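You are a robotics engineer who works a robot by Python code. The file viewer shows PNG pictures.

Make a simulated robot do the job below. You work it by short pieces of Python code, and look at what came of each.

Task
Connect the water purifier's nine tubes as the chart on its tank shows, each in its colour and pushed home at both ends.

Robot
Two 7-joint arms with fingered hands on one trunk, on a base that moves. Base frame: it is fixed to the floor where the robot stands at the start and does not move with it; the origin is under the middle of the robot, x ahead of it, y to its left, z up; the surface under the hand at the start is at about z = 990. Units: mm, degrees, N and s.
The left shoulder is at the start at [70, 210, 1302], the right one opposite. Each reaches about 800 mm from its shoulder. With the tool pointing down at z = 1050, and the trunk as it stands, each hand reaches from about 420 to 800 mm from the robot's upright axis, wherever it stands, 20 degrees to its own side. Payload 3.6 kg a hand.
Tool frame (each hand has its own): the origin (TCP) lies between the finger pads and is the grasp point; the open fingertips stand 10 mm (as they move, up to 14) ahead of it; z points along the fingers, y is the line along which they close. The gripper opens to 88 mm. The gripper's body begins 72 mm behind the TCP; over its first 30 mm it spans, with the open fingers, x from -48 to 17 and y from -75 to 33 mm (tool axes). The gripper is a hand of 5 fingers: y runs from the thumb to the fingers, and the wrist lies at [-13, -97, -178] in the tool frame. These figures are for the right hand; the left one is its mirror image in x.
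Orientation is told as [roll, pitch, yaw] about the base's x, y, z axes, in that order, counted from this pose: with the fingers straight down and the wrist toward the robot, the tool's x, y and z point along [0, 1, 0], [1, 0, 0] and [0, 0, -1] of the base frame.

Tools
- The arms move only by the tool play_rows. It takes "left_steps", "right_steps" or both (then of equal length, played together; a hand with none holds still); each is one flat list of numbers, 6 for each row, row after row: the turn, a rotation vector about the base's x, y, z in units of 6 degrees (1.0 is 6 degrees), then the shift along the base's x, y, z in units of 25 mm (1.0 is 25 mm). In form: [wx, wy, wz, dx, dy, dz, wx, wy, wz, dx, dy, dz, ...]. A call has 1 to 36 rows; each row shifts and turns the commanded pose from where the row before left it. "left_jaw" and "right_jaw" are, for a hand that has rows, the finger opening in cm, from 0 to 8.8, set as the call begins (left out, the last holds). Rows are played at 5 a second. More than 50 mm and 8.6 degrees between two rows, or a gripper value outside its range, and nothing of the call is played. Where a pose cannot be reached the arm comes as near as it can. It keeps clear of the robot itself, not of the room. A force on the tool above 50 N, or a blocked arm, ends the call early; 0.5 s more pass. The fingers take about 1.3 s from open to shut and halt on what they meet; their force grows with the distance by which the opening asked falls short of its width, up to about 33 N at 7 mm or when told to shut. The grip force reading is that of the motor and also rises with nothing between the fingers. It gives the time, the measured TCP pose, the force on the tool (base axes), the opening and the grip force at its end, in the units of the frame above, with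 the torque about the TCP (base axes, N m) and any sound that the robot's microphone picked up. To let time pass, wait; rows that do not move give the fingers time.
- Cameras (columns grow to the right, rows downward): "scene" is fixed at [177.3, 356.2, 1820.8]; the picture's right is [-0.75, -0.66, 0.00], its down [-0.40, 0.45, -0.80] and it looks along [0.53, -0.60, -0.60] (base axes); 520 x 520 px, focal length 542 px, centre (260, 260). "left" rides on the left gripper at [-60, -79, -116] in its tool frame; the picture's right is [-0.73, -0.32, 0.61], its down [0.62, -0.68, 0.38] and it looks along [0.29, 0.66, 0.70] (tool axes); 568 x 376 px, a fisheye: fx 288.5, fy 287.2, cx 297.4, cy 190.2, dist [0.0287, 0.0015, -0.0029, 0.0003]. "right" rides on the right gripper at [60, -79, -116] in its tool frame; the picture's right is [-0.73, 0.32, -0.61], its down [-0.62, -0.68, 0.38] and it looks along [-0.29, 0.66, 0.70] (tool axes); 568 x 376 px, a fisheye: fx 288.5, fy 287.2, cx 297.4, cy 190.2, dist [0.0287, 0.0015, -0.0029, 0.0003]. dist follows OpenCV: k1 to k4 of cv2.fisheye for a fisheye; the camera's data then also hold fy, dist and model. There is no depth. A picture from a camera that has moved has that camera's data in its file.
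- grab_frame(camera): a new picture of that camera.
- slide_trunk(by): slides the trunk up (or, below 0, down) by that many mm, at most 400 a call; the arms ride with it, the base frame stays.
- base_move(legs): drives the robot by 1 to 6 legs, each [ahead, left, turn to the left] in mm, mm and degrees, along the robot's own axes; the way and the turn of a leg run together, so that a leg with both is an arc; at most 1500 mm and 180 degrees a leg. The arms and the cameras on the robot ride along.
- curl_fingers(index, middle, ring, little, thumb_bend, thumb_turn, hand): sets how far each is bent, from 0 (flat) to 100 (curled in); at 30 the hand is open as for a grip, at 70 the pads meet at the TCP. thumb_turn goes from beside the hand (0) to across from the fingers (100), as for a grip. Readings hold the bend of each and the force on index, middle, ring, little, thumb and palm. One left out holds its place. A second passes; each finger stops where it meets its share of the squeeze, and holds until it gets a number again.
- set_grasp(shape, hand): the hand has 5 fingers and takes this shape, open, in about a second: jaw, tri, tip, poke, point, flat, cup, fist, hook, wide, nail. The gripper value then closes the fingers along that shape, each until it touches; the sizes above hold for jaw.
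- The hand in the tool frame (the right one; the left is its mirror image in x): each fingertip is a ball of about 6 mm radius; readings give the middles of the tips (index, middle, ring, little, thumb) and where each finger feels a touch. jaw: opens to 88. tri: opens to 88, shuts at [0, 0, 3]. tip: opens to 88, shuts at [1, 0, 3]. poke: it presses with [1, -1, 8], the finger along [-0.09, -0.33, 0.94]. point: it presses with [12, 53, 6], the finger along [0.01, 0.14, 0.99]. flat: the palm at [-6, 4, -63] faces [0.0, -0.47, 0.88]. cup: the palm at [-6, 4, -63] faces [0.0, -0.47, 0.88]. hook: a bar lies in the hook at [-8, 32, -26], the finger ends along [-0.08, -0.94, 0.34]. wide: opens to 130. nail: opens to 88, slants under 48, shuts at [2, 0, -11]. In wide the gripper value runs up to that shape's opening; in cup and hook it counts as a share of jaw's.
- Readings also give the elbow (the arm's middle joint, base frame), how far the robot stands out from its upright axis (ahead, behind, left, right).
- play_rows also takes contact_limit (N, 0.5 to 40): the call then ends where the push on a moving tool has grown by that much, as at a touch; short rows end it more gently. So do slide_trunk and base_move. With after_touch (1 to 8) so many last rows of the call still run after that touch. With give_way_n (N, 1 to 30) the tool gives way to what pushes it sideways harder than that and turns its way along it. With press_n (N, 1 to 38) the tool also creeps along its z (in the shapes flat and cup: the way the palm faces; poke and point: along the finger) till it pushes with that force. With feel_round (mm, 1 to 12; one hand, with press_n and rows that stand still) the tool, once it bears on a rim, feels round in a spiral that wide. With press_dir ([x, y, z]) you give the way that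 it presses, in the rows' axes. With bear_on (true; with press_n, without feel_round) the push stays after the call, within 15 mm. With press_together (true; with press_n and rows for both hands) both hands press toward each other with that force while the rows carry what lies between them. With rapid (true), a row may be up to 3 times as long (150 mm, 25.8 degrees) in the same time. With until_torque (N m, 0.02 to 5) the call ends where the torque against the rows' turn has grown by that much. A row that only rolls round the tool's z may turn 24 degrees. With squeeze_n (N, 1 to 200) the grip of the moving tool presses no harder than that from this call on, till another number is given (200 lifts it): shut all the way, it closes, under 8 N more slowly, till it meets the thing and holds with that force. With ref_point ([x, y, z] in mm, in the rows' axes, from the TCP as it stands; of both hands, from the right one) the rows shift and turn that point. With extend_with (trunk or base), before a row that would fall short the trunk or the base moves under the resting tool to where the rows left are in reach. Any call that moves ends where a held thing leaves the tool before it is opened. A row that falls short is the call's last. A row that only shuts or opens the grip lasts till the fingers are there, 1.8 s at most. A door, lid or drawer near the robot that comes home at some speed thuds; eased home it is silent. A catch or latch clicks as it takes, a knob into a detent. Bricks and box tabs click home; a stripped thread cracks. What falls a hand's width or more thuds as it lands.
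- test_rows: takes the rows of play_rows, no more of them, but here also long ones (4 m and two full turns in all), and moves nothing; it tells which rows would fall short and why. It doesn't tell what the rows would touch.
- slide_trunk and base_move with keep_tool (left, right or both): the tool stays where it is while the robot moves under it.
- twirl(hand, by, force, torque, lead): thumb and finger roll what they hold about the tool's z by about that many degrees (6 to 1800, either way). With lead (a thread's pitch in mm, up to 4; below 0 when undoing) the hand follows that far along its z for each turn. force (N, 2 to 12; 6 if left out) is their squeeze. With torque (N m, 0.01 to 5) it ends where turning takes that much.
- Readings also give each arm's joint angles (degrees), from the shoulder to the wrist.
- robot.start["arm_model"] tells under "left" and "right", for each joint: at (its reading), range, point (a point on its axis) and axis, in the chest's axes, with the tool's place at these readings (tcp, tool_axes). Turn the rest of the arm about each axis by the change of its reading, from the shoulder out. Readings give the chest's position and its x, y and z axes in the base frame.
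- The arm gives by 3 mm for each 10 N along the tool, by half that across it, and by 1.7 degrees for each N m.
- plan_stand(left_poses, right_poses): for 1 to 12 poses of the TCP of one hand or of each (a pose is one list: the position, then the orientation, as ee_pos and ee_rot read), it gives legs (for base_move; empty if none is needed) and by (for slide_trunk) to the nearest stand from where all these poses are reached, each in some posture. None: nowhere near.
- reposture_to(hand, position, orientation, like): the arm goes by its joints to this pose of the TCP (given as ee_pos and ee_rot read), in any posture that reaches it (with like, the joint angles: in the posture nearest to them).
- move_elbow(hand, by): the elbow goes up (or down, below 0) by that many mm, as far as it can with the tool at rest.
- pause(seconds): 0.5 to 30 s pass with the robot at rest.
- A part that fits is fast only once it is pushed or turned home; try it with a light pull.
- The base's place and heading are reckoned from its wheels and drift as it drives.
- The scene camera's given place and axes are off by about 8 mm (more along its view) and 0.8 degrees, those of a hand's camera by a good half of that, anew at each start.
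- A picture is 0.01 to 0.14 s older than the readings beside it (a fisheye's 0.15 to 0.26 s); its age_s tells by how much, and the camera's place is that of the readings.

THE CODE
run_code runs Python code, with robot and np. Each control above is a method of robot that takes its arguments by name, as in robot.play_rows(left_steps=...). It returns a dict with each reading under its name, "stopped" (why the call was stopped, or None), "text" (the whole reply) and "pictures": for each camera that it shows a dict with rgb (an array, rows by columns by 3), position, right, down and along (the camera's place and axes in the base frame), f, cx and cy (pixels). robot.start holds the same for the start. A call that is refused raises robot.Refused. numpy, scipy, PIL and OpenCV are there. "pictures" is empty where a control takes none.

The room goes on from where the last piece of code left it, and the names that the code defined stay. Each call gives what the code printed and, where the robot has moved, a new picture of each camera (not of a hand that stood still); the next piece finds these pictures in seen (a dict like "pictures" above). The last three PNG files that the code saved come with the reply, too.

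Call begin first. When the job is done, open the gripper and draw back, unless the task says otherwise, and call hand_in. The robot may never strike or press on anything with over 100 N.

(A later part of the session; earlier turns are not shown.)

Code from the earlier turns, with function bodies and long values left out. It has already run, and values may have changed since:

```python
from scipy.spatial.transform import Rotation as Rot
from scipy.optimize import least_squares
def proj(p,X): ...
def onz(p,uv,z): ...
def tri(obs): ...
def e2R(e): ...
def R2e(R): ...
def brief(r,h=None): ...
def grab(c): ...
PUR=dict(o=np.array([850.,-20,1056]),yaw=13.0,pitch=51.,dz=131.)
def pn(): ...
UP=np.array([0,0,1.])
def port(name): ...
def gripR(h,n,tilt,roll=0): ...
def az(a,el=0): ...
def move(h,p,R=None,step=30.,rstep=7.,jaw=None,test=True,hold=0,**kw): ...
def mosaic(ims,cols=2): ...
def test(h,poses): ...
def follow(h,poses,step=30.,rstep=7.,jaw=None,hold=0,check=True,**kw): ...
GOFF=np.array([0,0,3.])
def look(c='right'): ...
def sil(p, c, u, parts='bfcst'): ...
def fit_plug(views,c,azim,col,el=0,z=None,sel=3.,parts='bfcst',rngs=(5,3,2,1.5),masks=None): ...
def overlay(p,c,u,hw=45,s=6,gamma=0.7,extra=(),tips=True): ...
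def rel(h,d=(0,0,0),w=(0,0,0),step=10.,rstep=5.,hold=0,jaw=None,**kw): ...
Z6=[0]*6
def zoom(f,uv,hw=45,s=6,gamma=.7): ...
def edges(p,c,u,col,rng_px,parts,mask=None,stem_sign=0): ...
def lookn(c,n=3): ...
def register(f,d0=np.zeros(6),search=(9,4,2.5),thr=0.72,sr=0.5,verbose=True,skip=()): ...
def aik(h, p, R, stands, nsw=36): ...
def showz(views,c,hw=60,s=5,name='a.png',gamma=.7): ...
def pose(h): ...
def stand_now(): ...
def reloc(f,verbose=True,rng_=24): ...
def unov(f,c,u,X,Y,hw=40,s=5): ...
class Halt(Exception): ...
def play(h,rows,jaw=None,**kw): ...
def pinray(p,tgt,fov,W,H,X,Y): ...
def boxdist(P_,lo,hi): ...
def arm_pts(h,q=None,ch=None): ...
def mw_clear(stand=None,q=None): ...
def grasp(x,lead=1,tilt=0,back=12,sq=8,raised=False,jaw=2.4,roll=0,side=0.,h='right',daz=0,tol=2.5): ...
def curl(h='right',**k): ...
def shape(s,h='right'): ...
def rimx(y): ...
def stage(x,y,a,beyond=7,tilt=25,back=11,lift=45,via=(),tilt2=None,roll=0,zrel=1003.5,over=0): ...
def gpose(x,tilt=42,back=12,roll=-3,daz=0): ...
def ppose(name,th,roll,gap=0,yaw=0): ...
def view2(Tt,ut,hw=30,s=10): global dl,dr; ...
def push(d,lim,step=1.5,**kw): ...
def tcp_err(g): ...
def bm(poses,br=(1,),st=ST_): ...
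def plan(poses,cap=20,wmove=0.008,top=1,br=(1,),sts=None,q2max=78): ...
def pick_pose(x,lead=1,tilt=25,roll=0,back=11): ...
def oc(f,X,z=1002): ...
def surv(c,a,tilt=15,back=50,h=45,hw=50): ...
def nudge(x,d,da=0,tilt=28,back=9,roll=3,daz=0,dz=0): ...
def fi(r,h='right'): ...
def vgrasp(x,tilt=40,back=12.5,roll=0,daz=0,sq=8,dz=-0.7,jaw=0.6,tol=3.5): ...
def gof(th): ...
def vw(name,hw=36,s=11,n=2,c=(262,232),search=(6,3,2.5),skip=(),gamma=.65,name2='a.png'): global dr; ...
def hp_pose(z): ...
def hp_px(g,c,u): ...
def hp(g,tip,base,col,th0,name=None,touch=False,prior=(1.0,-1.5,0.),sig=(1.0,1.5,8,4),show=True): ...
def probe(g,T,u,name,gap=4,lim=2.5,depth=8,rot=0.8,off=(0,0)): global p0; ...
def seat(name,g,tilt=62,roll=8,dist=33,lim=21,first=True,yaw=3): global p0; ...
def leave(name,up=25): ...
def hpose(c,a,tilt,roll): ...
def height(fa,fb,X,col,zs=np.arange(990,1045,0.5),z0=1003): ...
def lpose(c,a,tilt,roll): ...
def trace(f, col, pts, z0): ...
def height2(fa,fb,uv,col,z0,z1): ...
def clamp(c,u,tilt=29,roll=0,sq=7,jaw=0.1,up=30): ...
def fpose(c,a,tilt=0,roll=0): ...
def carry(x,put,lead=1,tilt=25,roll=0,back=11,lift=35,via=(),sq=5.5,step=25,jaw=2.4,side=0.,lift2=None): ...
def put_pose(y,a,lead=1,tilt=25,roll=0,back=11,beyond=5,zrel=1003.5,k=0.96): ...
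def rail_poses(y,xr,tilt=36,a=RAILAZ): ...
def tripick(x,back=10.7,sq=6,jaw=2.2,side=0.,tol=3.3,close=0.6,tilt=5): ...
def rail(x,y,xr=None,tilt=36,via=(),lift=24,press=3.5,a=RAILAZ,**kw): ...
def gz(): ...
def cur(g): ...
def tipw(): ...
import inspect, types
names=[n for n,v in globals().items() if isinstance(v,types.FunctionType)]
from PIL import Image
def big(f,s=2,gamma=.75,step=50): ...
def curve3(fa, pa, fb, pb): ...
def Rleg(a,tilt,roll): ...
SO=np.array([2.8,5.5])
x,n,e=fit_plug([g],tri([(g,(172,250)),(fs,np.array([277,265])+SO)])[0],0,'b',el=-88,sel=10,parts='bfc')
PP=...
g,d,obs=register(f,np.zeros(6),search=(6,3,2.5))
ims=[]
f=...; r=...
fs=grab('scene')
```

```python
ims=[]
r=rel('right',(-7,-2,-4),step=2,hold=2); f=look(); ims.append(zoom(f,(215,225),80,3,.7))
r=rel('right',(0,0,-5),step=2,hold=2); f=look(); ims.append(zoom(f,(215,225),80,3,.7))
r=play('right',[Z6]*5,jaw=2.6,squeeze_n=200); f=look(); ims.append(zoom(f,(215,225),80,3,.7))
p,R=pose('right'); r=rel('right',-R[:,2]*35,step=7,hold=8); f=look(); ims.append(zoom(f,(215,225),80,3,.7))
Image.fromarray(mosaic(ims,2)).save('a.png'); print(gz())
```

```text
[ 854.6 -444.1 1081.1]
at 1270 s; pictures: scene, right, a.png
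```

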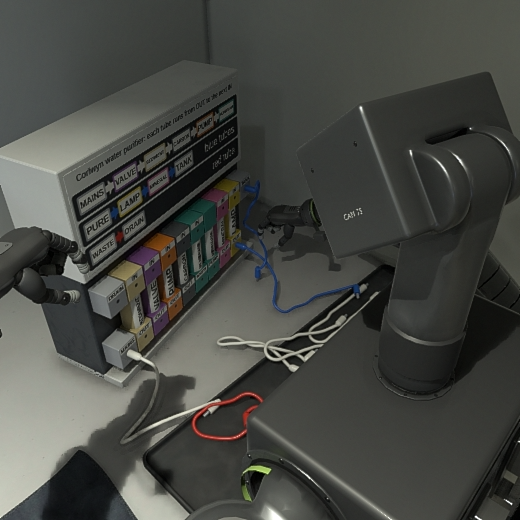

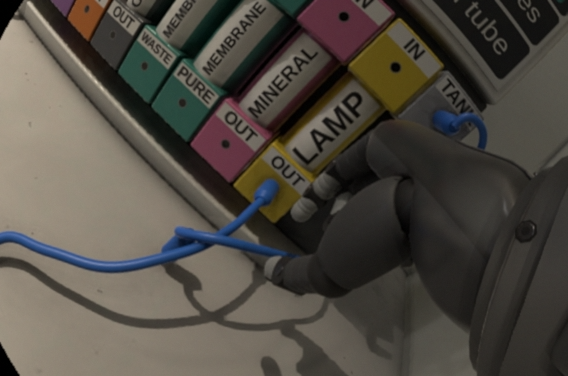

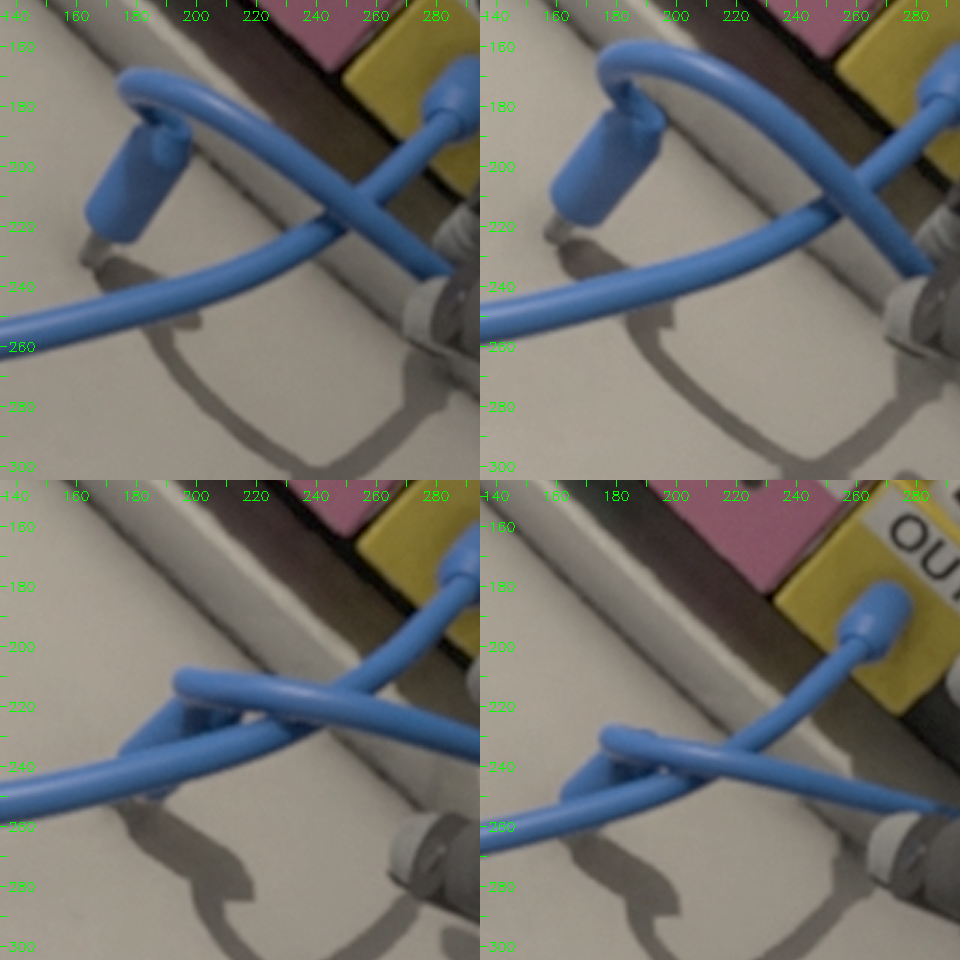

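```python
r=follow('right',[hpose((800,-430,1115),105,0,-24)],step=15,hold=1)
play('right',[Z6],squeeze_n=200); shape('tri'); play('right',[Z6]*3,jaw=2.4)
def Rn(n,psi,th):
    n=np.array(n,float); n/=np.linalg.norm(n); y=az(psi); y=y-(y@n)*n; y/=np.linalg.norm(y); up=np.cross(y,n); t=np.radians(th)
    return np.array([np.cos(t)*n+np.sin(t)*up,y,np.sin(t)*n-np.cos(t)*up]).T
def am(poses,st=None):
    st=stand_now() if st is None else np.array(st,float)
    for p,R in poses:
        q,M,el=aik('right',p,R,[st],72); o=[]
        for b in (0,1):
            m=M[0,:,b].copy(); m[(el[0,:,1]<-560)|(el[0,:,2]<1120)]=-50; j=m.argmax(); o.append((round(m[j]),q[0,j,b].round().astype(int).tolist(),el[0,j].round().astype(int).tolist()))
        print(p.round(),*o)
C=np.array([845,-395,1015.])
for th in (45,55):
  for psi in (-20,0,20,40,60,80):
    R=Rn(-UP,psi,th); print(th,psi,'cam',(C+R@[60,-79,-119]).round(),end=' '); am([(C-R@GOFF,R)])
```

```text
45 -20 cam [ 814. -249. 1057.] [ 846. -393. 1017.] (14, [83, 31, -130, 60, -134, 67, -115], [575, -320, 1332]) (20, [37, -1, 17, 60, -57, -61, 1], [509, -185, 1154])
45 0 cam [ 766. -268. 1057.] [ 845. -393. 1017.] (20, [28, -3, 22, 75, 143, 50, 151], [473, -180, 1125]) (26, [26, 3, 14, 75, -33, -54, -23], [465, -207, 1122])
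45 20 cam [ 727. -303. 1057.] [ 844. -393. 1017.] (-5, [48, -22, 71, 82, 169, 42, 69], [528, -93, 1192]) (36, [70, 55, -104, 82, 10, -45, 44], [488, -419, 1308])
45 40 cam [ 703. -349. 1057.] [ 844. -393. 1017.] (14, [17, 38, -11, 82, -150, 39, 133], [402, -368, 1156]) (58, [57, 62, -87, 82, 11, -23, 22], [449, -440, 1293])
45 60 cam [ 696. -400. 1057.] [ 843. -394. 1017.] (69, [50, 63, -75, 75, -77, 10, 94], [433, -445, 1283]) (67, [44, 62, -66, 75, 97, -13, -84], [427, -443, 1271])
45 80 cam [ 707. -451. 1057.] [ 843. -395. 1017.] (49, [62, 60, -92, 59, -16, 32, 28], [460, -436, 1298]) (40, [37, 55, -45, 59, 122, -41, -132], [436, -423, 1241])
55 -20 cam [ 811. -258. 1078.] [ 846. -393. 1017.] (18, [83, 38, -123, 65, -136, 63, -114], [558, -352, 1336]) (20, [36, -2, 21, 65, -46, -61, -5], [507, -186, 1152])
55 0 cam [ 766. -278. 1078.] [ 845. -393. 1017.] (17, [86, 45, -127, 76, -147, 49, -118], [534, -386, 1351]) (28, [79, 49, -114, 76, 29, -53, 55], [521, -396, 1329])
55 20 cam [ 731. -312. 1078.] [ 844. -393. 1017.] (8, [86, -13, 126, 80, 156, 39, 30], [605, -135, 1344]) (43, [67, 57, -96, 80, 24, -38, 33], [477, -426, 1306])
55 40 cam [ 709. -356. 1078.] [ 844. -394. 1017.] (30, [25, 48, -26, 78, -134, 39, 139], [420, -403, 1200]) (59, [61, 62, -88, 78, 45, -20, -4], [454, -440, 1301])
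55 60 cam [ 704. -405. 1078.] [ 844. -394. 1017.] (60, [61, 62, -87, 69, -59, 19, 86], [454, -440, 1302]) (57, [50, 61, -69, 69, 107, -24, -87], [444, -438, 1279])
55 80 cam [ 716. -452. 1078.] [ 843. -395. 1017.] (41, [70, 56, -102, 52, -20, 40, 41], [484, -423, 1310]) (34, [51, 55, -64, 52, 128, -47, -125], [466, -419, 1268])
at 1275 s; pictures: scene, right
```

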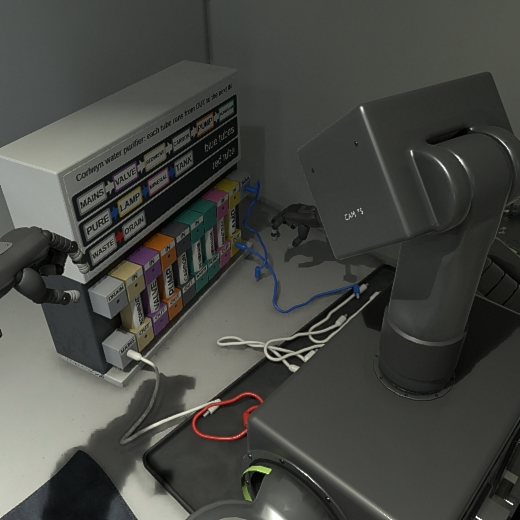

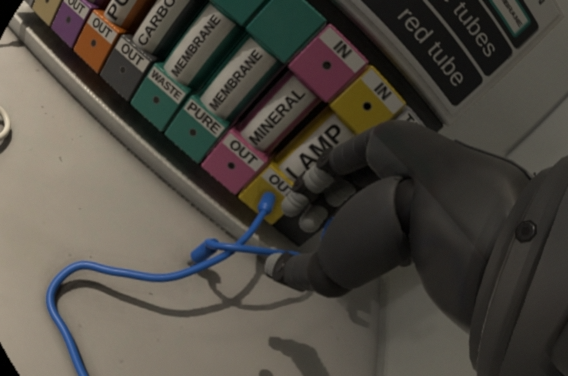

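```python
Ra=Rn(-UP,28,65); Rb=Rn(-UP,12,52)
Pa=(np.array([800,-360,1085.]),Ra); Pb=(np.array([838,-345,1045.]),Rb)
am([Pa,Pb]); print(test('right',[Pa,Pb]))
r=follow('right',[Pa],hold=2,step=20); f=lookn('right',2); g1,d,obs=register(f,np.zeros(6),search=(6,3,2.5))
r=follow('right',[Pb],hold=2,step=15); brief(r,'right'); f=lookn('right',2); g2,d,obs=register(f,np.zeros(6),search=(6,3,2.5))
showz([g1,g2],np.array([842,-400,1020.]),hw=60,s=5)
```

```text
[ 800. -360. 1085.] (18, [96, 67, -122, 98, -135, 32, -154], [446, -457, 1383]) (43, [77, 70, -98, 98, 46, -38, 16], [433, -462, 1350])
[ 838. -345. 1045.] (10, [93, 46, -132, 89, -154, 51, -119], [532, -391, 1378]) (27, [85, 50, -119, 89, 24, -54, 53], [517, -404, 1351])
True
reg right [ 2.63  0.51  1.11  0.05  0.05 -0.05] {'L4': 0.09, 'L5': 0.05, 'L6': 0.03, 'U5': 0.03}
right pos [815.9, -369.9, 1046.6] rot [-37.9, 0.3, 10.1] F [-0.4, 0.8, 0.2] open 24.4 grip 0.1 q [42.6, 49.9, -55.8, 90.3, 13.2, -64.1, 21.5] elbow [439.0, -416.4, 1236.0]
stopped None base [223.8, 17.8, -1.6] out [651.0, 267.0, 561.0, 506.0] chest [225.2, 18.1, 1381.8]
reg right [ 2.05  0.04  0.99  0.16  0.02 -0.03] {'L5': 0.02, 'L6': 0.02}
at 1279 s; pictures: scene, right, a.png
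```

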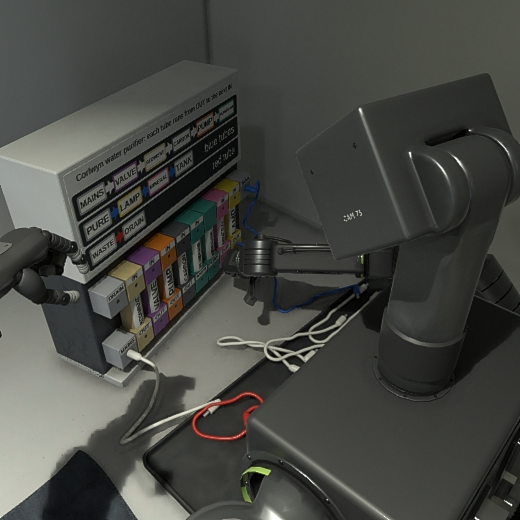

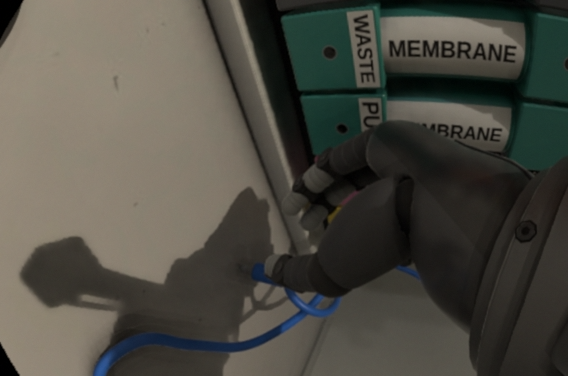

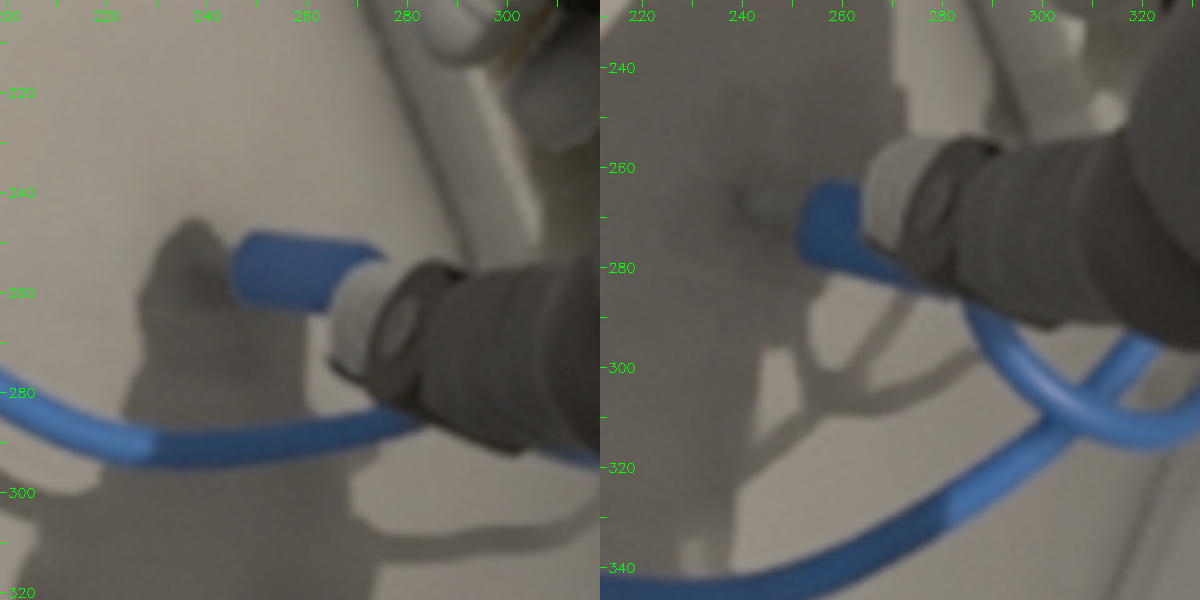

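```python
C0=np.array([846,-398,1015.])
def viewat(C,R,T): return np.array(C,float)-R@np.array(T,float),R
Va=viewat(C0,Rn(-UP,12,55),(55,8,25)); Vb=viewat(C0,Rn(-UP,55,70),(62,22,50))
print(Va[0].round(),Vb[0].round())
r=follow('right',[(Va[0]+[0,15,0],Va[1]),Va],hold=2,step=15); f=lookn('right',2); g1,d,obs=register(f,np.array([2,0,1.,0,0,0]),search=(6,3,2.5))
r=follow('right',[(Va[0]+[-10,10,15],Va[1]),Vb],hold=2,step=15); f=lookn('right',2); g2,d,obs=register(f,np.array([2,0,1.,0,0,0]),search=(6,3,2.5))
showz([g1,g2],C0+UP*8,hw=60,s=5)
```

```text
[ 845. -430. 1067.] [ 867. -440. 1083.]
reg right [ 1.72  1.87  0.12 -0.09  0.   -0.09] {'L7': 0.02, 'U7': 0.06, 'U8': 0.05}
reg right [ 1.24  0.73 -0.46  0.03 -0.29 -0.08] {'L5': 0.24, 'L6': 0.09, 'L7': 0.07, 'U7': 0.05}
at 1283 s; pictures: scene, right, a.png
```

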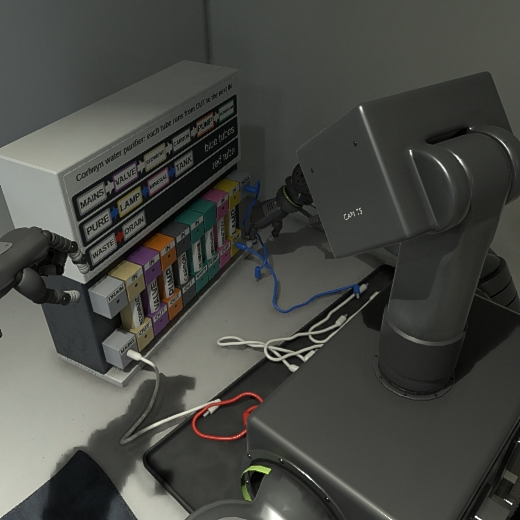

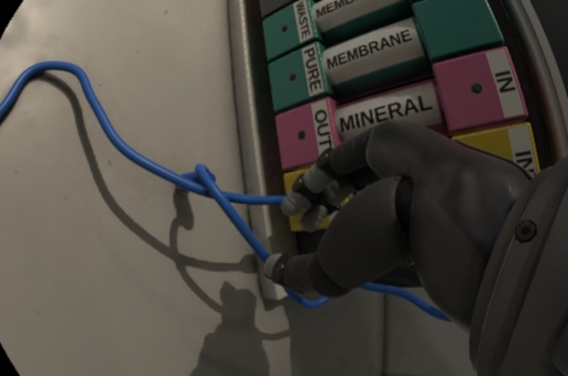

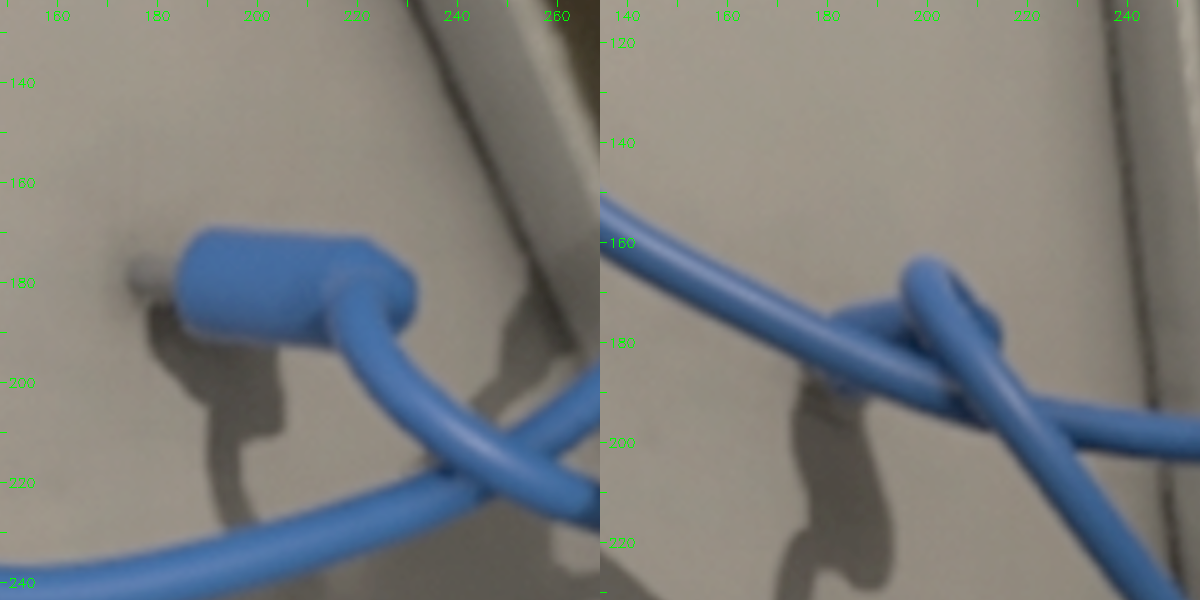

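```python
Vc=(np.array([850,-375,1085.]),Rn(-UP,-5,62)); Vd=(np.array([800,-395,1075.]),Rn(-UP,35,55))
r=follow('right',[(np.array([850,-420,1090.]),Rn(-UP,30,68)),Vc],hold=2,step=15); f=lookn('right',2); g3,d,obs=register(f,np.array([2,0,1.,0,0,0]),search=(6,3,2.5))
r=follow('right',[Vd],hold=2,step=15); f=lookn('right',2); g4,d,obs=register(f,np.array([2,0,1.,0,0,0]),search=(6,3,2.5))
showz([g3,g4],C0+UP*8,hw=50,s=6)
print(onz(g1,(176.5,178.5),992))
```

```text
reg right [ 2.47  0.52  1.14  0.09  0.31 -0.13] {'L5': 0.07, 'L6': 0.04, 'L7': 0.06, 'U7': 0.04}
reg right [ 1.12  0.62  0.39 -0.31 -0.01  0.03] {'L5': 0.03, 'L6': 0.04, 'U5': 0.01}
[ 850.48 -397.13  992.  ]
at 1288 s; pictures: scene, right, a.png
```

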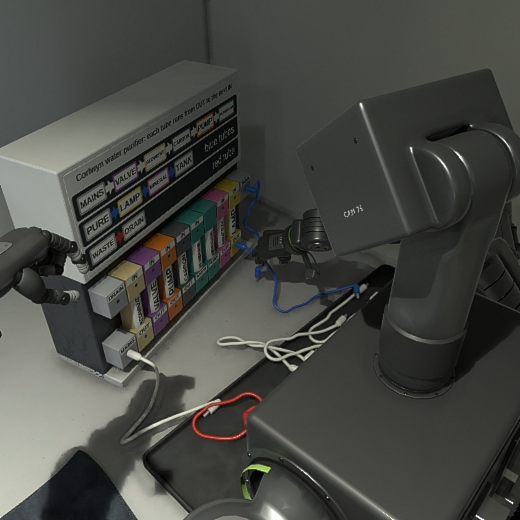

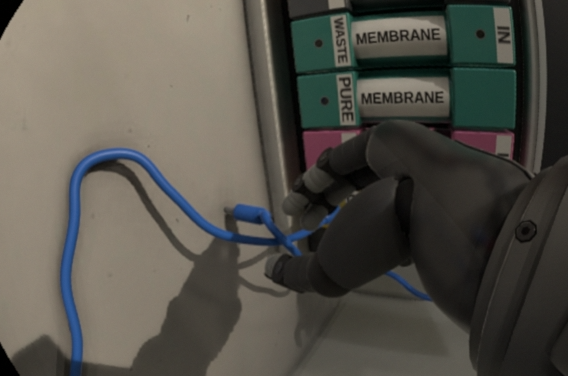

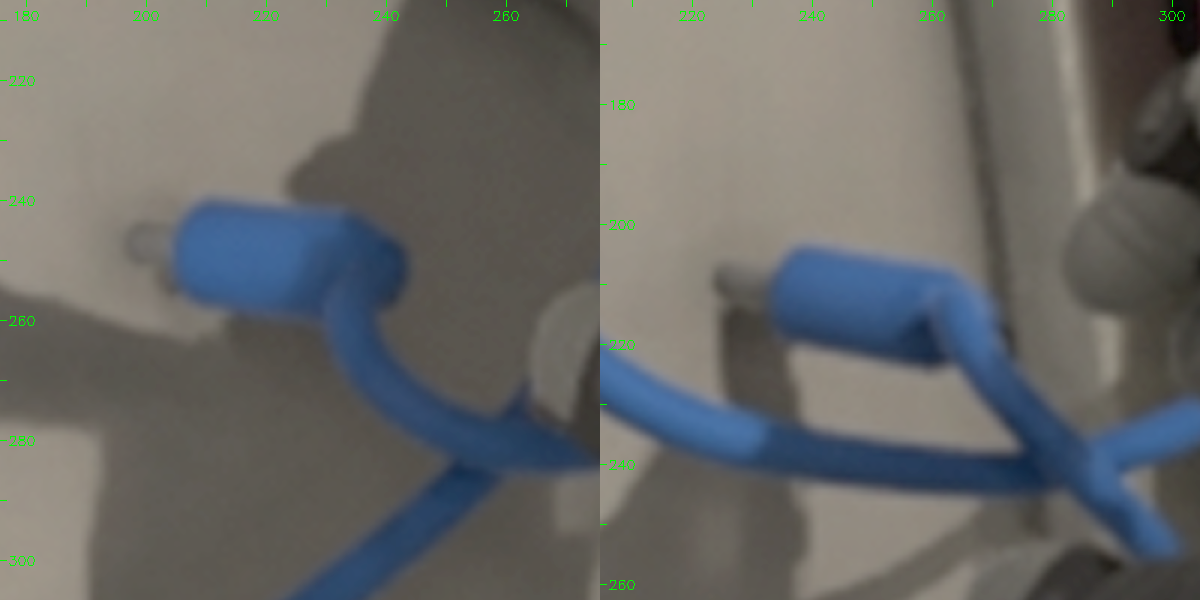

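```python
def fit_any(views,c,u,col,parts='bf',rngs=(3,2,1.5),masks=None,sig=0.5):
    u=np.array(u,float)/np.linalg.norm(u); e1=np.cross(u,[1,0.3,0.1]); e1/=np.linalg.norm(e1); e2=np.cross(u,e1); U=lambda y:(lambda v:v/np.linalg.norm(v))(u+y[3]*e1+y[4]*e2)
    x=np.r_[c,0,0].astype(float)
    for rp in rngs:
        E=[edges(p,x[:3],U(x),col,rp,parts,None if masks is None else masks[k]) for k,p in enumerate(views)]
        def res(y):
            o=[]
            for p,e in zip(views,E):
                uv=proj(p,sil(p,y[:3],U(y),parts)[0]); o+=[w*(uv[i]-m)@n/0.5 for i,m,n,w in e]
            return np.r_[o,y[3:]/sig,(y[:3]-c)/15]
        s=least_squares(res,x,loss='soft_l1'); x=s.x
    print('c',x[:3].round(1),'u',U(x).round(2),[len(e) for e in E],round(0.5*np.median(np.abs(s.fun)),2)); return x[:3],U(x)
T,e=tri([(g1,(176,178.5)),(g3,(199,247.5)),(g4,(226,209.5))]); print(T,e)
B,e=tri([(g1,(227,182.5)),(g3,(239,252)),(g4,(266,217))]); print(B,e,np.linalg.norm(T-B))
u=(T-B)/np.linalg.norm(T-B); c,u=fit_any([g1,g3,g4],T-u*11.5,u,'b')
Image.fromarray(mosaic([overlay(f,c,u,hw=40,s=5,tips=False) for f in (g1,g3,g4)],3)).save('a.png')
H=curve3(g4,[(262,214),(268,222),(277,232),(287,242),(298,254)],g1,[(222,180),(218,185),(222,196),(232,207),(246,216),(266,224),(290,230)])
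A=curve3(g4,[(206,224),(230,236),(255,241),(275,241),(300,233)],g1,[(120,238),(150,240),(180,237),(210,230),(240,219),(268,201)])
```

```text
[ 851.4  -397.95  990.77] [array([0.6, 0.4]), array([0.1, 0. ]), array([-0.4, -0.5])]
[ 853.5  -401.47 1028.2 ] [array([-0.7,  0.7]), array([ 0.2, -0.3]), array([ 0.4, -0.3])] 37.64974207206636
c [ 852.9 -399.2 1002.1] u [ 0.    0.08 -1.  ] [26, 26, 26] 0.3
(262, 214) [218. 185.] [ 845. -397. 1030.] [0.1 0.1]
(268, 222) [225. 199.] [ 836. -400. 1040.] [-0. -0.]
(277, 232) [239. 212.] [ 835. -406. 1047.] [-0. -0.]
(287, 242) [257. 220.] [ 839. -414. 1052.] [-0. -0.]
(298, 254) [277. 227.] [ 850. -427. 1056.] [-0. -0.]
(206, 224) [135. 239.] [ 791. -392. 1023.] [-0. -0.]
(230, 236) [176. 237.] [ 807. -404. 1028.] [-0. -0.]
(255, 241) [213. 229.] [ 826. -411. 1035.] [-0. -0.]
(275, 241) [242. 218.] [ 842. -416. 1041.] [-0. -0.]
(300, 233) [268. 201.] [ 848. -409. 1057.] [-1.5 -1. ]
at 1288 s; pictures: a.png
```

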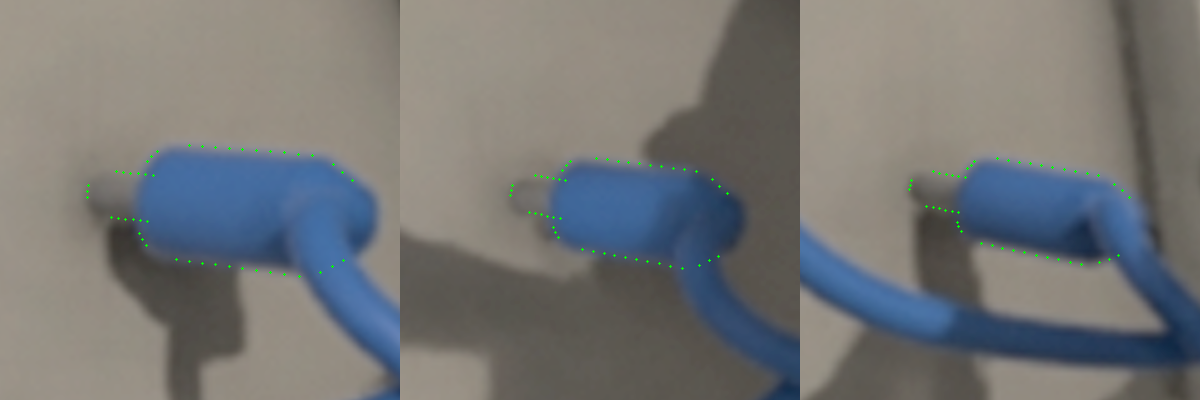

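```python
R=Rn(u,12,44); Gp=c-12.5*u+[0,0,0.4]-np.array([2,0.5,0.7]); p=Gp-R@GOFF; up_=np.cross(R[:,1],u)
am([(p,R)])
r=follow('right',[(p+up_*45+UP*45,R),(p+up_*30+UP*8,R)],hold=1,step=15,jaw=2.5)
r=move('right',p+up_*14+UP*2,R,step=5,hold=2,test=False); f0=look()
Image.fromarray(overlay(f0,c-[2,.5,.7],u,hw=50,s=6)).save('a.png'); fi(r)
```

```text
[ 850. -399. 1017.] (5, [41, -17, 56, 78, 159, 41, 99], [513, -118, 1170]) (34, [75, 51, -111, 78, 17, -47, 50], [507, -406, 1320])
t 1291.5 open 25.1 ff [0.1, 0.0, 0.1] tips [[7.2, 18.5, 3.6], [-8.6, 18.6, 2.4], [-0.2, -18.3, 2.2]] F [0.02, -0.03, -0.13] touch []
at 1292 s; pictures: scene, right, a.png
```

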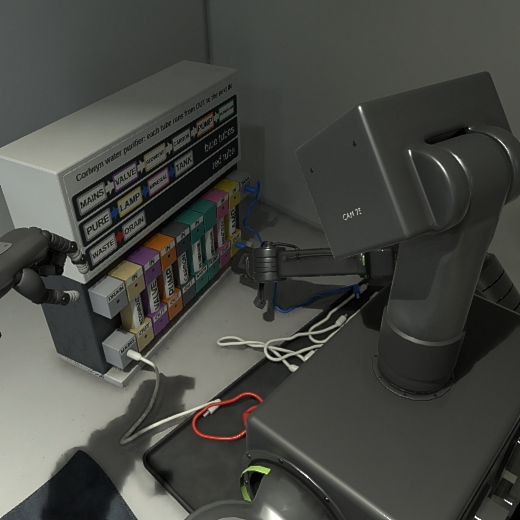

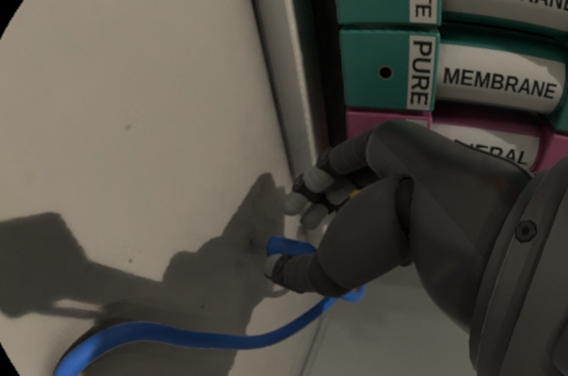

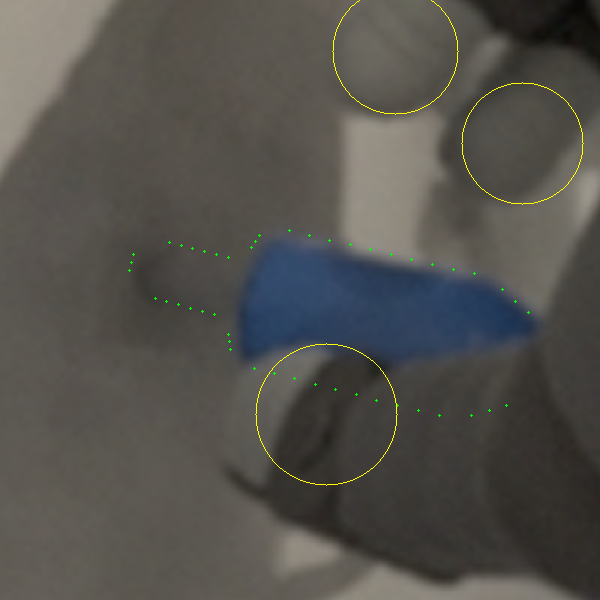

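```python
r=move('right',p,R,step=3,hold=1,test=False,contact_limit=2); fi(r); f0=look()
r=play('right',[Z6]*8,jaw=0.6,squeeze_n=7); fi(r); f1=look()
r=rel('right',up_*12+UP*10,step=4,hold=2); fi(r); f2=look()
Image.fromarray(mosaic([zoom(v,(280,235),45,4,.55) for v in (f0,f1,f2)],3)).save('a.png')
```

```text
t 1292.9 open 25.1 ff [0.1, 0.0, 0.1] tips [[7.2, 18.5, 3.6], [-8.6, 18.6, 2.4], [-0.2, -18.3, 2.2]] F [0.2, 0.0, 0.1] touch [] 
t 1295.5 open 11.1 ff [2.7, 3.0, 5.8] tips [[6.7, 10.0, 2.8], [-6.7, 9.4, 3.5], [-0.2, -10.9, 2.7]] F [0.03, 0.09, -0.14] touch [[6.1, 5.6, 3.7], [-6.2, 5.5, 1.4], [-0.1, -6.9, 1.5]] 
t 1297.2 open 11.0 ff [2.6, 3.1, 5.7] tips [[6.7, 10.0, 2.8], [-6.7, 9.4, 3.5], [-0.2, -10.9, 2.7]] F [0.09, -0.13, -0.04] touch [[5.5, 6.9, 4.1], [-5.7, 6.1, 1.2], [0.1, -6.1, 1.9]]
at 1297 s; pictures: scene, right, a.png
```

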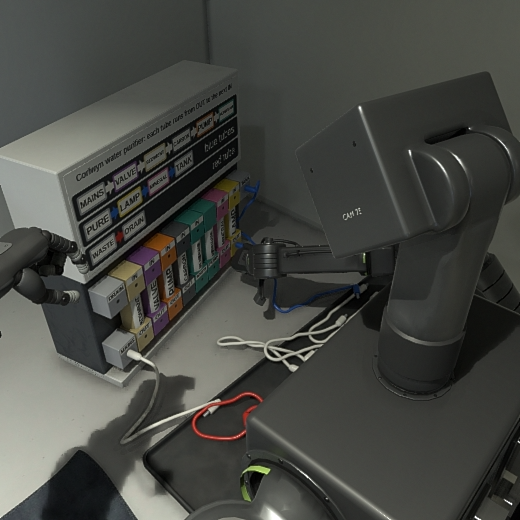

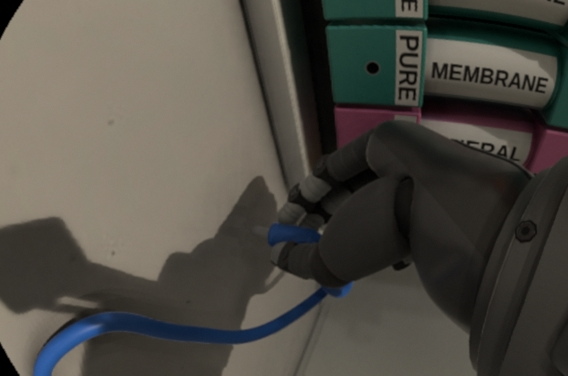

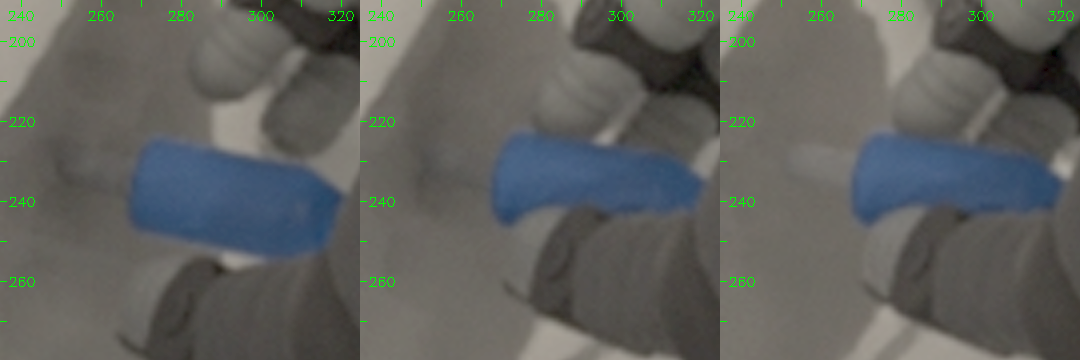

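```python
from scipy.spatial.transform import Slerp
Pt=ppose('L7',44,6,35); Pe=ppose('L7',44,6,0); Pc=(port('L7')-30*pn(),gripR('right',az(PUR['yaw']-3),62,8))
am([Pt,Pe,Pc]); p0_,R0=pose('right')
sl=Slerp([0,1],Rot.from_matrix([R0,Pt[1]])); print(np.degrees((Rot.from_matrix(R0).inv()*Rot.from_matrix(Pt[1])).magnitude()))
mid=np.array([825,-365,1065.])
PP=[(mid,sl(t).as_matrix()) for t in (0.15,0.4,0.7,1)]+[Pt]
for p_,R_ in PP: cam=p_+R_@[60,-79,-116]; print(cam.round(),round((cam-port('L7'))@pn()))
am(PP); print(test('right',PP+[Pe,Pc])); s=plan([Pt,Pe,Pc],q2max=95)
```

```text
[ 866. -369. 1061.] (11, [94, 51, -135, 86, -153, 47, -3], [515, -407, 1380]) (23, [50, 56, -69, 86, 18, -58, 145], [459, -425, 1270])
[ 901. -361. 1061.] (15, [90, 46, -130, 77, -149, 45, -8], [533, -388, 1366]) (26, [59, 51, -78, 77, 21, -55, 146], [491, -405, 1280])
[ 885. -365. 1059.] (-2, [94, -6, 149, 83, -166, 39, 110], [611, -168, 1381]) (35, [18, 23, -4, 83, -13, -46, 121], [418, -301, 1123])
119.92324737339929
[ 736. -255. 1122.] -151
[ 759. -255. 1147.] -129
[ 775. -275. 1178.] -118
[ 774. -309. 1198.] -126
[ 815. -314. 1194.] -87
[ 825. -365. 1065.] (7, [99, 51, -137, 94, -157, 53, -100], [515, -408, 1396]) (24, [90, 55, -123, 94, 22, -56, 71], [499, -421, 1368])
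[ 825. -365. 1065.] (8, [100, 53, -138, 95, -156, 53, -72], [506, -415, 1397]) (24, [90, 57, -123, 95, 22, -56, 100], [490, -429, 1369])
[ 825. -365. 1065.] (7, [99, 55, -138, 96, -157, 53, -37], [496, -424, 1394]) (25, [89, 60, -122, 96, 22, -56, 135], [479, -436, 1365])
[ 825. -365. 1065.] (6, [97, 57, -137, 97, -158, 53, 0], [490, -429, 1386]) (20, [46, 63, -68, 97, 16, -61, 150], [430, -445, 1279])
[ 866. -369. 1061.] (11, [94, 51, -135, 86, -153, 47, -3], [515, -407, 1380]) (23, [50, 56, -69, 86, 18, -58, 145], [459, -425, 1270])
True
stand [234.  24.   0.] margin 23 now 23 [[50, 56, -69, 86, 18, -58, 145], [23, 38, -26, 83, -10, -49, 143]]
at 1297 s; pictures: scene
```

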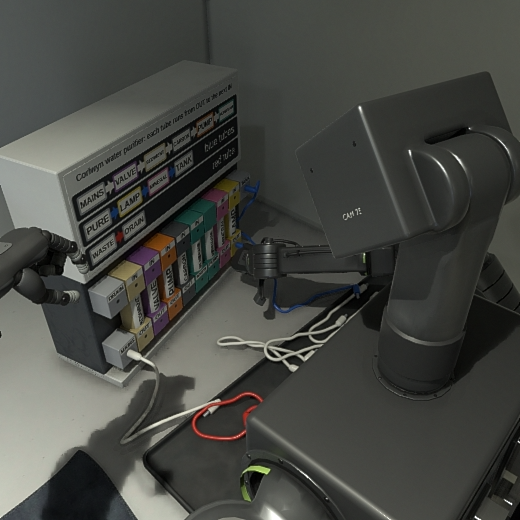

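```python
PP=[(np.array([835,-372,1050.]),sl(0.1).as_matrix())]+[(np.array([835,-368,1062.]),sl(t).as_matrix()) for t in (0.4,0.7,1)]+[Pt]
r=follow('right',PP,step=15,rstep=7,hold=2); fi(r); brief(r,'right')
dr=np.zeros(6); g=vw('L7',c=(255,228),hw=55,s=9)
```

```text
t 1303.7 open 10.1 ff [2.6, 4.9, 6.2] tips [[8.1, 9.0, 2.7], [-6.7, 9.4, 3.5], [-0.2, -10.9, 2.7]] F [-0.34, 0.3, -0.04] touch [[5.3, 6.1, 3.7], [-4.6, 7.2, 2.0], [0.6, -7.1, 3.2]] 
right pos [842.9, -392.4, 1061.1] rot [85.0, 18.3, -78.9] F [0.1, 0.0, 0.1] open 10.1 grip 6.8 q [11.5, 6.0, 18.0, 83.6, -7.1, -21.3, 111.4] elbow [377.2, -237.4, 1091.0]
stopped None base [223.8, 17.8, -1.6] out [645.0, 267.0, 562.0, 446.0] chest [225.8, 19.0, 1383.3]
register: too few 0
hole px [217.1 216.9]
at 1304 s; pictures: scene, right, a.png
```

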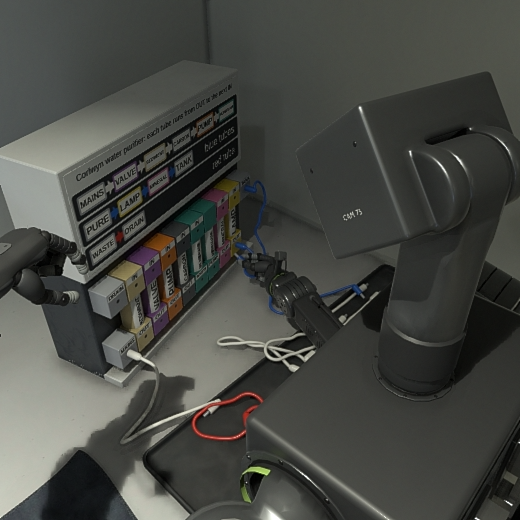

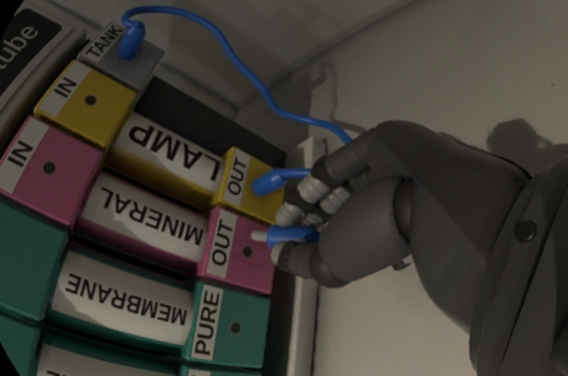

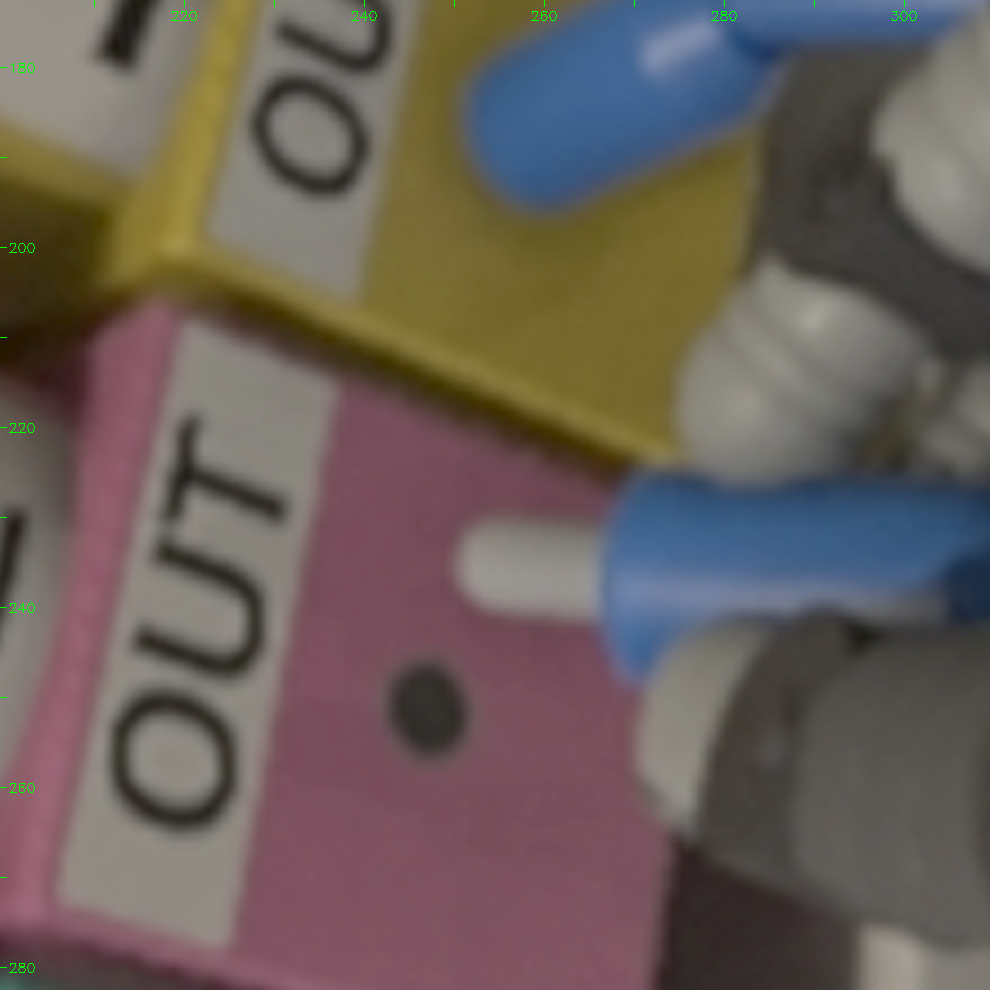

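```python
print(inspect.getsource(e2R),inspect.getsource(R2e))
import dis
used=set()
for n in names:
    fn=globals()[n]
    def walk(co):
        for i in dis.get_instructions(co):
            if i.opname=='LOAD_GLOBAL': used.add(i.argval)
        for k in co.co_consts:
            if isinstance(k,types.CodeType): walk(k)
    if fn.__globals__ is globals(): walk(fn.__code__)
import builtins
print(sorted(k for k in used if not hasattr(builtins,k) and not isinstance(globals().get(k),(types.FunctionType,types.ModuleType))))
print([k for k in names if not isinstance(globals()[k],types.FunctionType)])
```

```text
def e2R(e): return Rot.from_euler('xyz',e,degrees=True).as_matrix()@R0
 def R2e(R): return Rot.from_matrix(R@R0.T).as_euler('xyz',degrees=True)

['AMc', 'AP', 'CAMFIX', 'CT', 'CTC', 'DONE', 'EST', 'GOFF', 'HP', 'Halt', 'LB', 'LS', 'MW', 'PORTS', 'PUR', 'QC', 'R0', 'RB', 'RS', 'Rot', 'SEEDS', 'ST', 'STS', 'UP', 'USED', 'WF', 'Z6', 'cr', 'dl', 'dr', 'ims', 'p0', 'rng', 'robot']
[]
at 1304 s; pictures: none, as the robot has not moved
```

```python
R0=np.array([[0,1.,0],[1,0,0],[0,0,-1]]).T
def _mk():
    _R0=R0.copy()
    def e2R(e): return Rot.from_euler('xyz',e,degrees=True).as_matrix()@_R0
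    def R2e(R): return Rot.from_matrix(R@_R0.T).as_euler('xyz',degrees=True)
    return e2R,R2e
e2R,R2e=_mk()
print(pose('right'))
r=follow('right',[(Pt[0]-pn()*15,pose('right')[1]),(Pt[0]-pn()*15,Pt[1]),Pt],step=10,rstep=6,hold=2); fi(r); brief(r,'right')
dr=np.zeros(6); g=vw('L7',c=(245,228),hw=45,s=10)
```

```text
(array([ 866.23, -368.68, 1060.95]), array([[ 0.15,  0.21,  0.97],
       [-0.29, -0.93,  0.25],
       [ 0.95, -0.31, -0.08]]))
t 1306.5 open 10.1 ff [2.4, 4.5, 6.0] tips [[7.9, 8.0, 3.3], [-6.7, 9.4, 3.5], [-0.2, -10.9, 2.7]] F [0.45, -0.02, -0.45] touch [[5.4, 4.7, 4.5], [-4.6, 5.4, 1.7], [-0.4, -6.5, 2.0]] 
right pos [844.1, -394.5, 1061.3] rot [44.2, 6.2, -78.9] F [0.2, -0.4, 0.5] open 10.1 grip 7.2 q [20.1, 21.7, 1.0, 87.3, -4.1, -63.3, 95.2] elbow [411.9, -308.9, 1126.0]
stopped None base [223.8, 17.8, -1.6] out [650.0, 267.0, 562.0, 449.0] chest [226.5, 18.2, 1383.8]
reg right [ 0.53 -0.77 -0.75  0.03  0.01 -0.06] {'L6': 0.01, 'L7': 0.01}
hole px [216.4 219.1]
at 1307 s; pictures: scene, right, a.png
```

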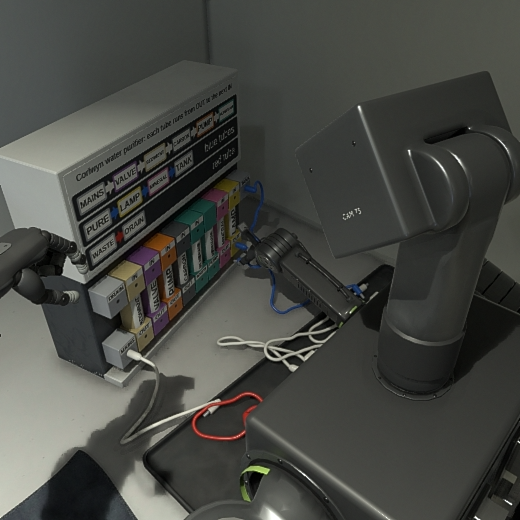

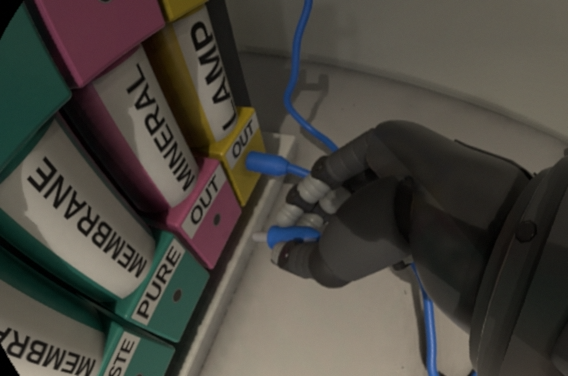

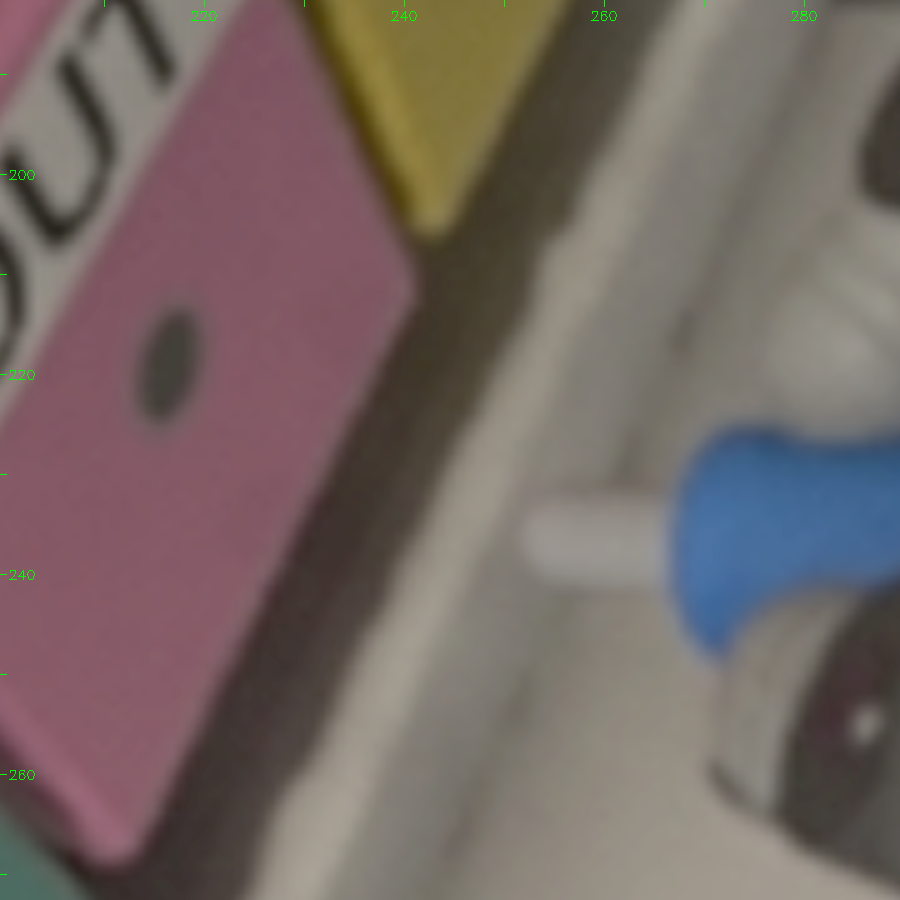

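```python
T,u=hp(g,(251.8,236.2),(266.8,236.8),'b',44,'L7',sig=(1.5,1.5,10,10))
```

```text
front,ey,ev,th,yaw [13.   1.1 -3.4 55.2 -4.1] cost 1.3 nE 8 apex [251.8 236.2] base [266.9 237.1]
tip rel port (n,r,up): [-21.87  -0.7   -8.82] axis az/el err [  5.3 -10.5]
at 1307 s; pictures: b.png
```

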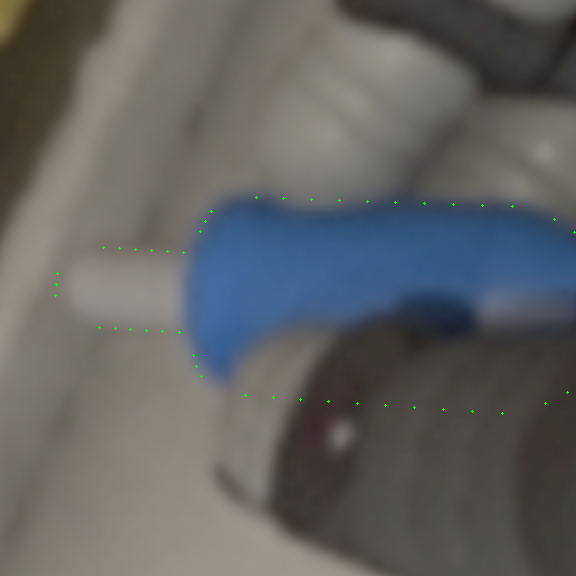

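```python
g=probe(g,T,u,'L7',rot=0.9)
```

```text
adv 5.8 F(n,r,z) [-1.  -0.1 -0.2] ff [2.4, 4.9, 0.0, 0.0, 6.1, 0.0] stop 
t 1310.9 open 10.1 ff [2.4, 4.9, 6.1] tips [[7.0, 8.0, 2.5], [-6.7, 9.4, 3.5], [-0.2, -10.9, 2.7]] F [-1.0, -0.1, -0.2] touch [[5.2, 4.7, 3.4], [-4.9, 6.6, 1.6], [-1.2, -7.1, 2.0]] stopped in row 11 (right 
reg right [-0.46 -1.91 -0.47 -0.08  0.04  0.01] {'L6': 0.0, 'U7': 0.0}
hole px [260.1 237.6]
at 1311 s; pictures: scene, right, a.png
```

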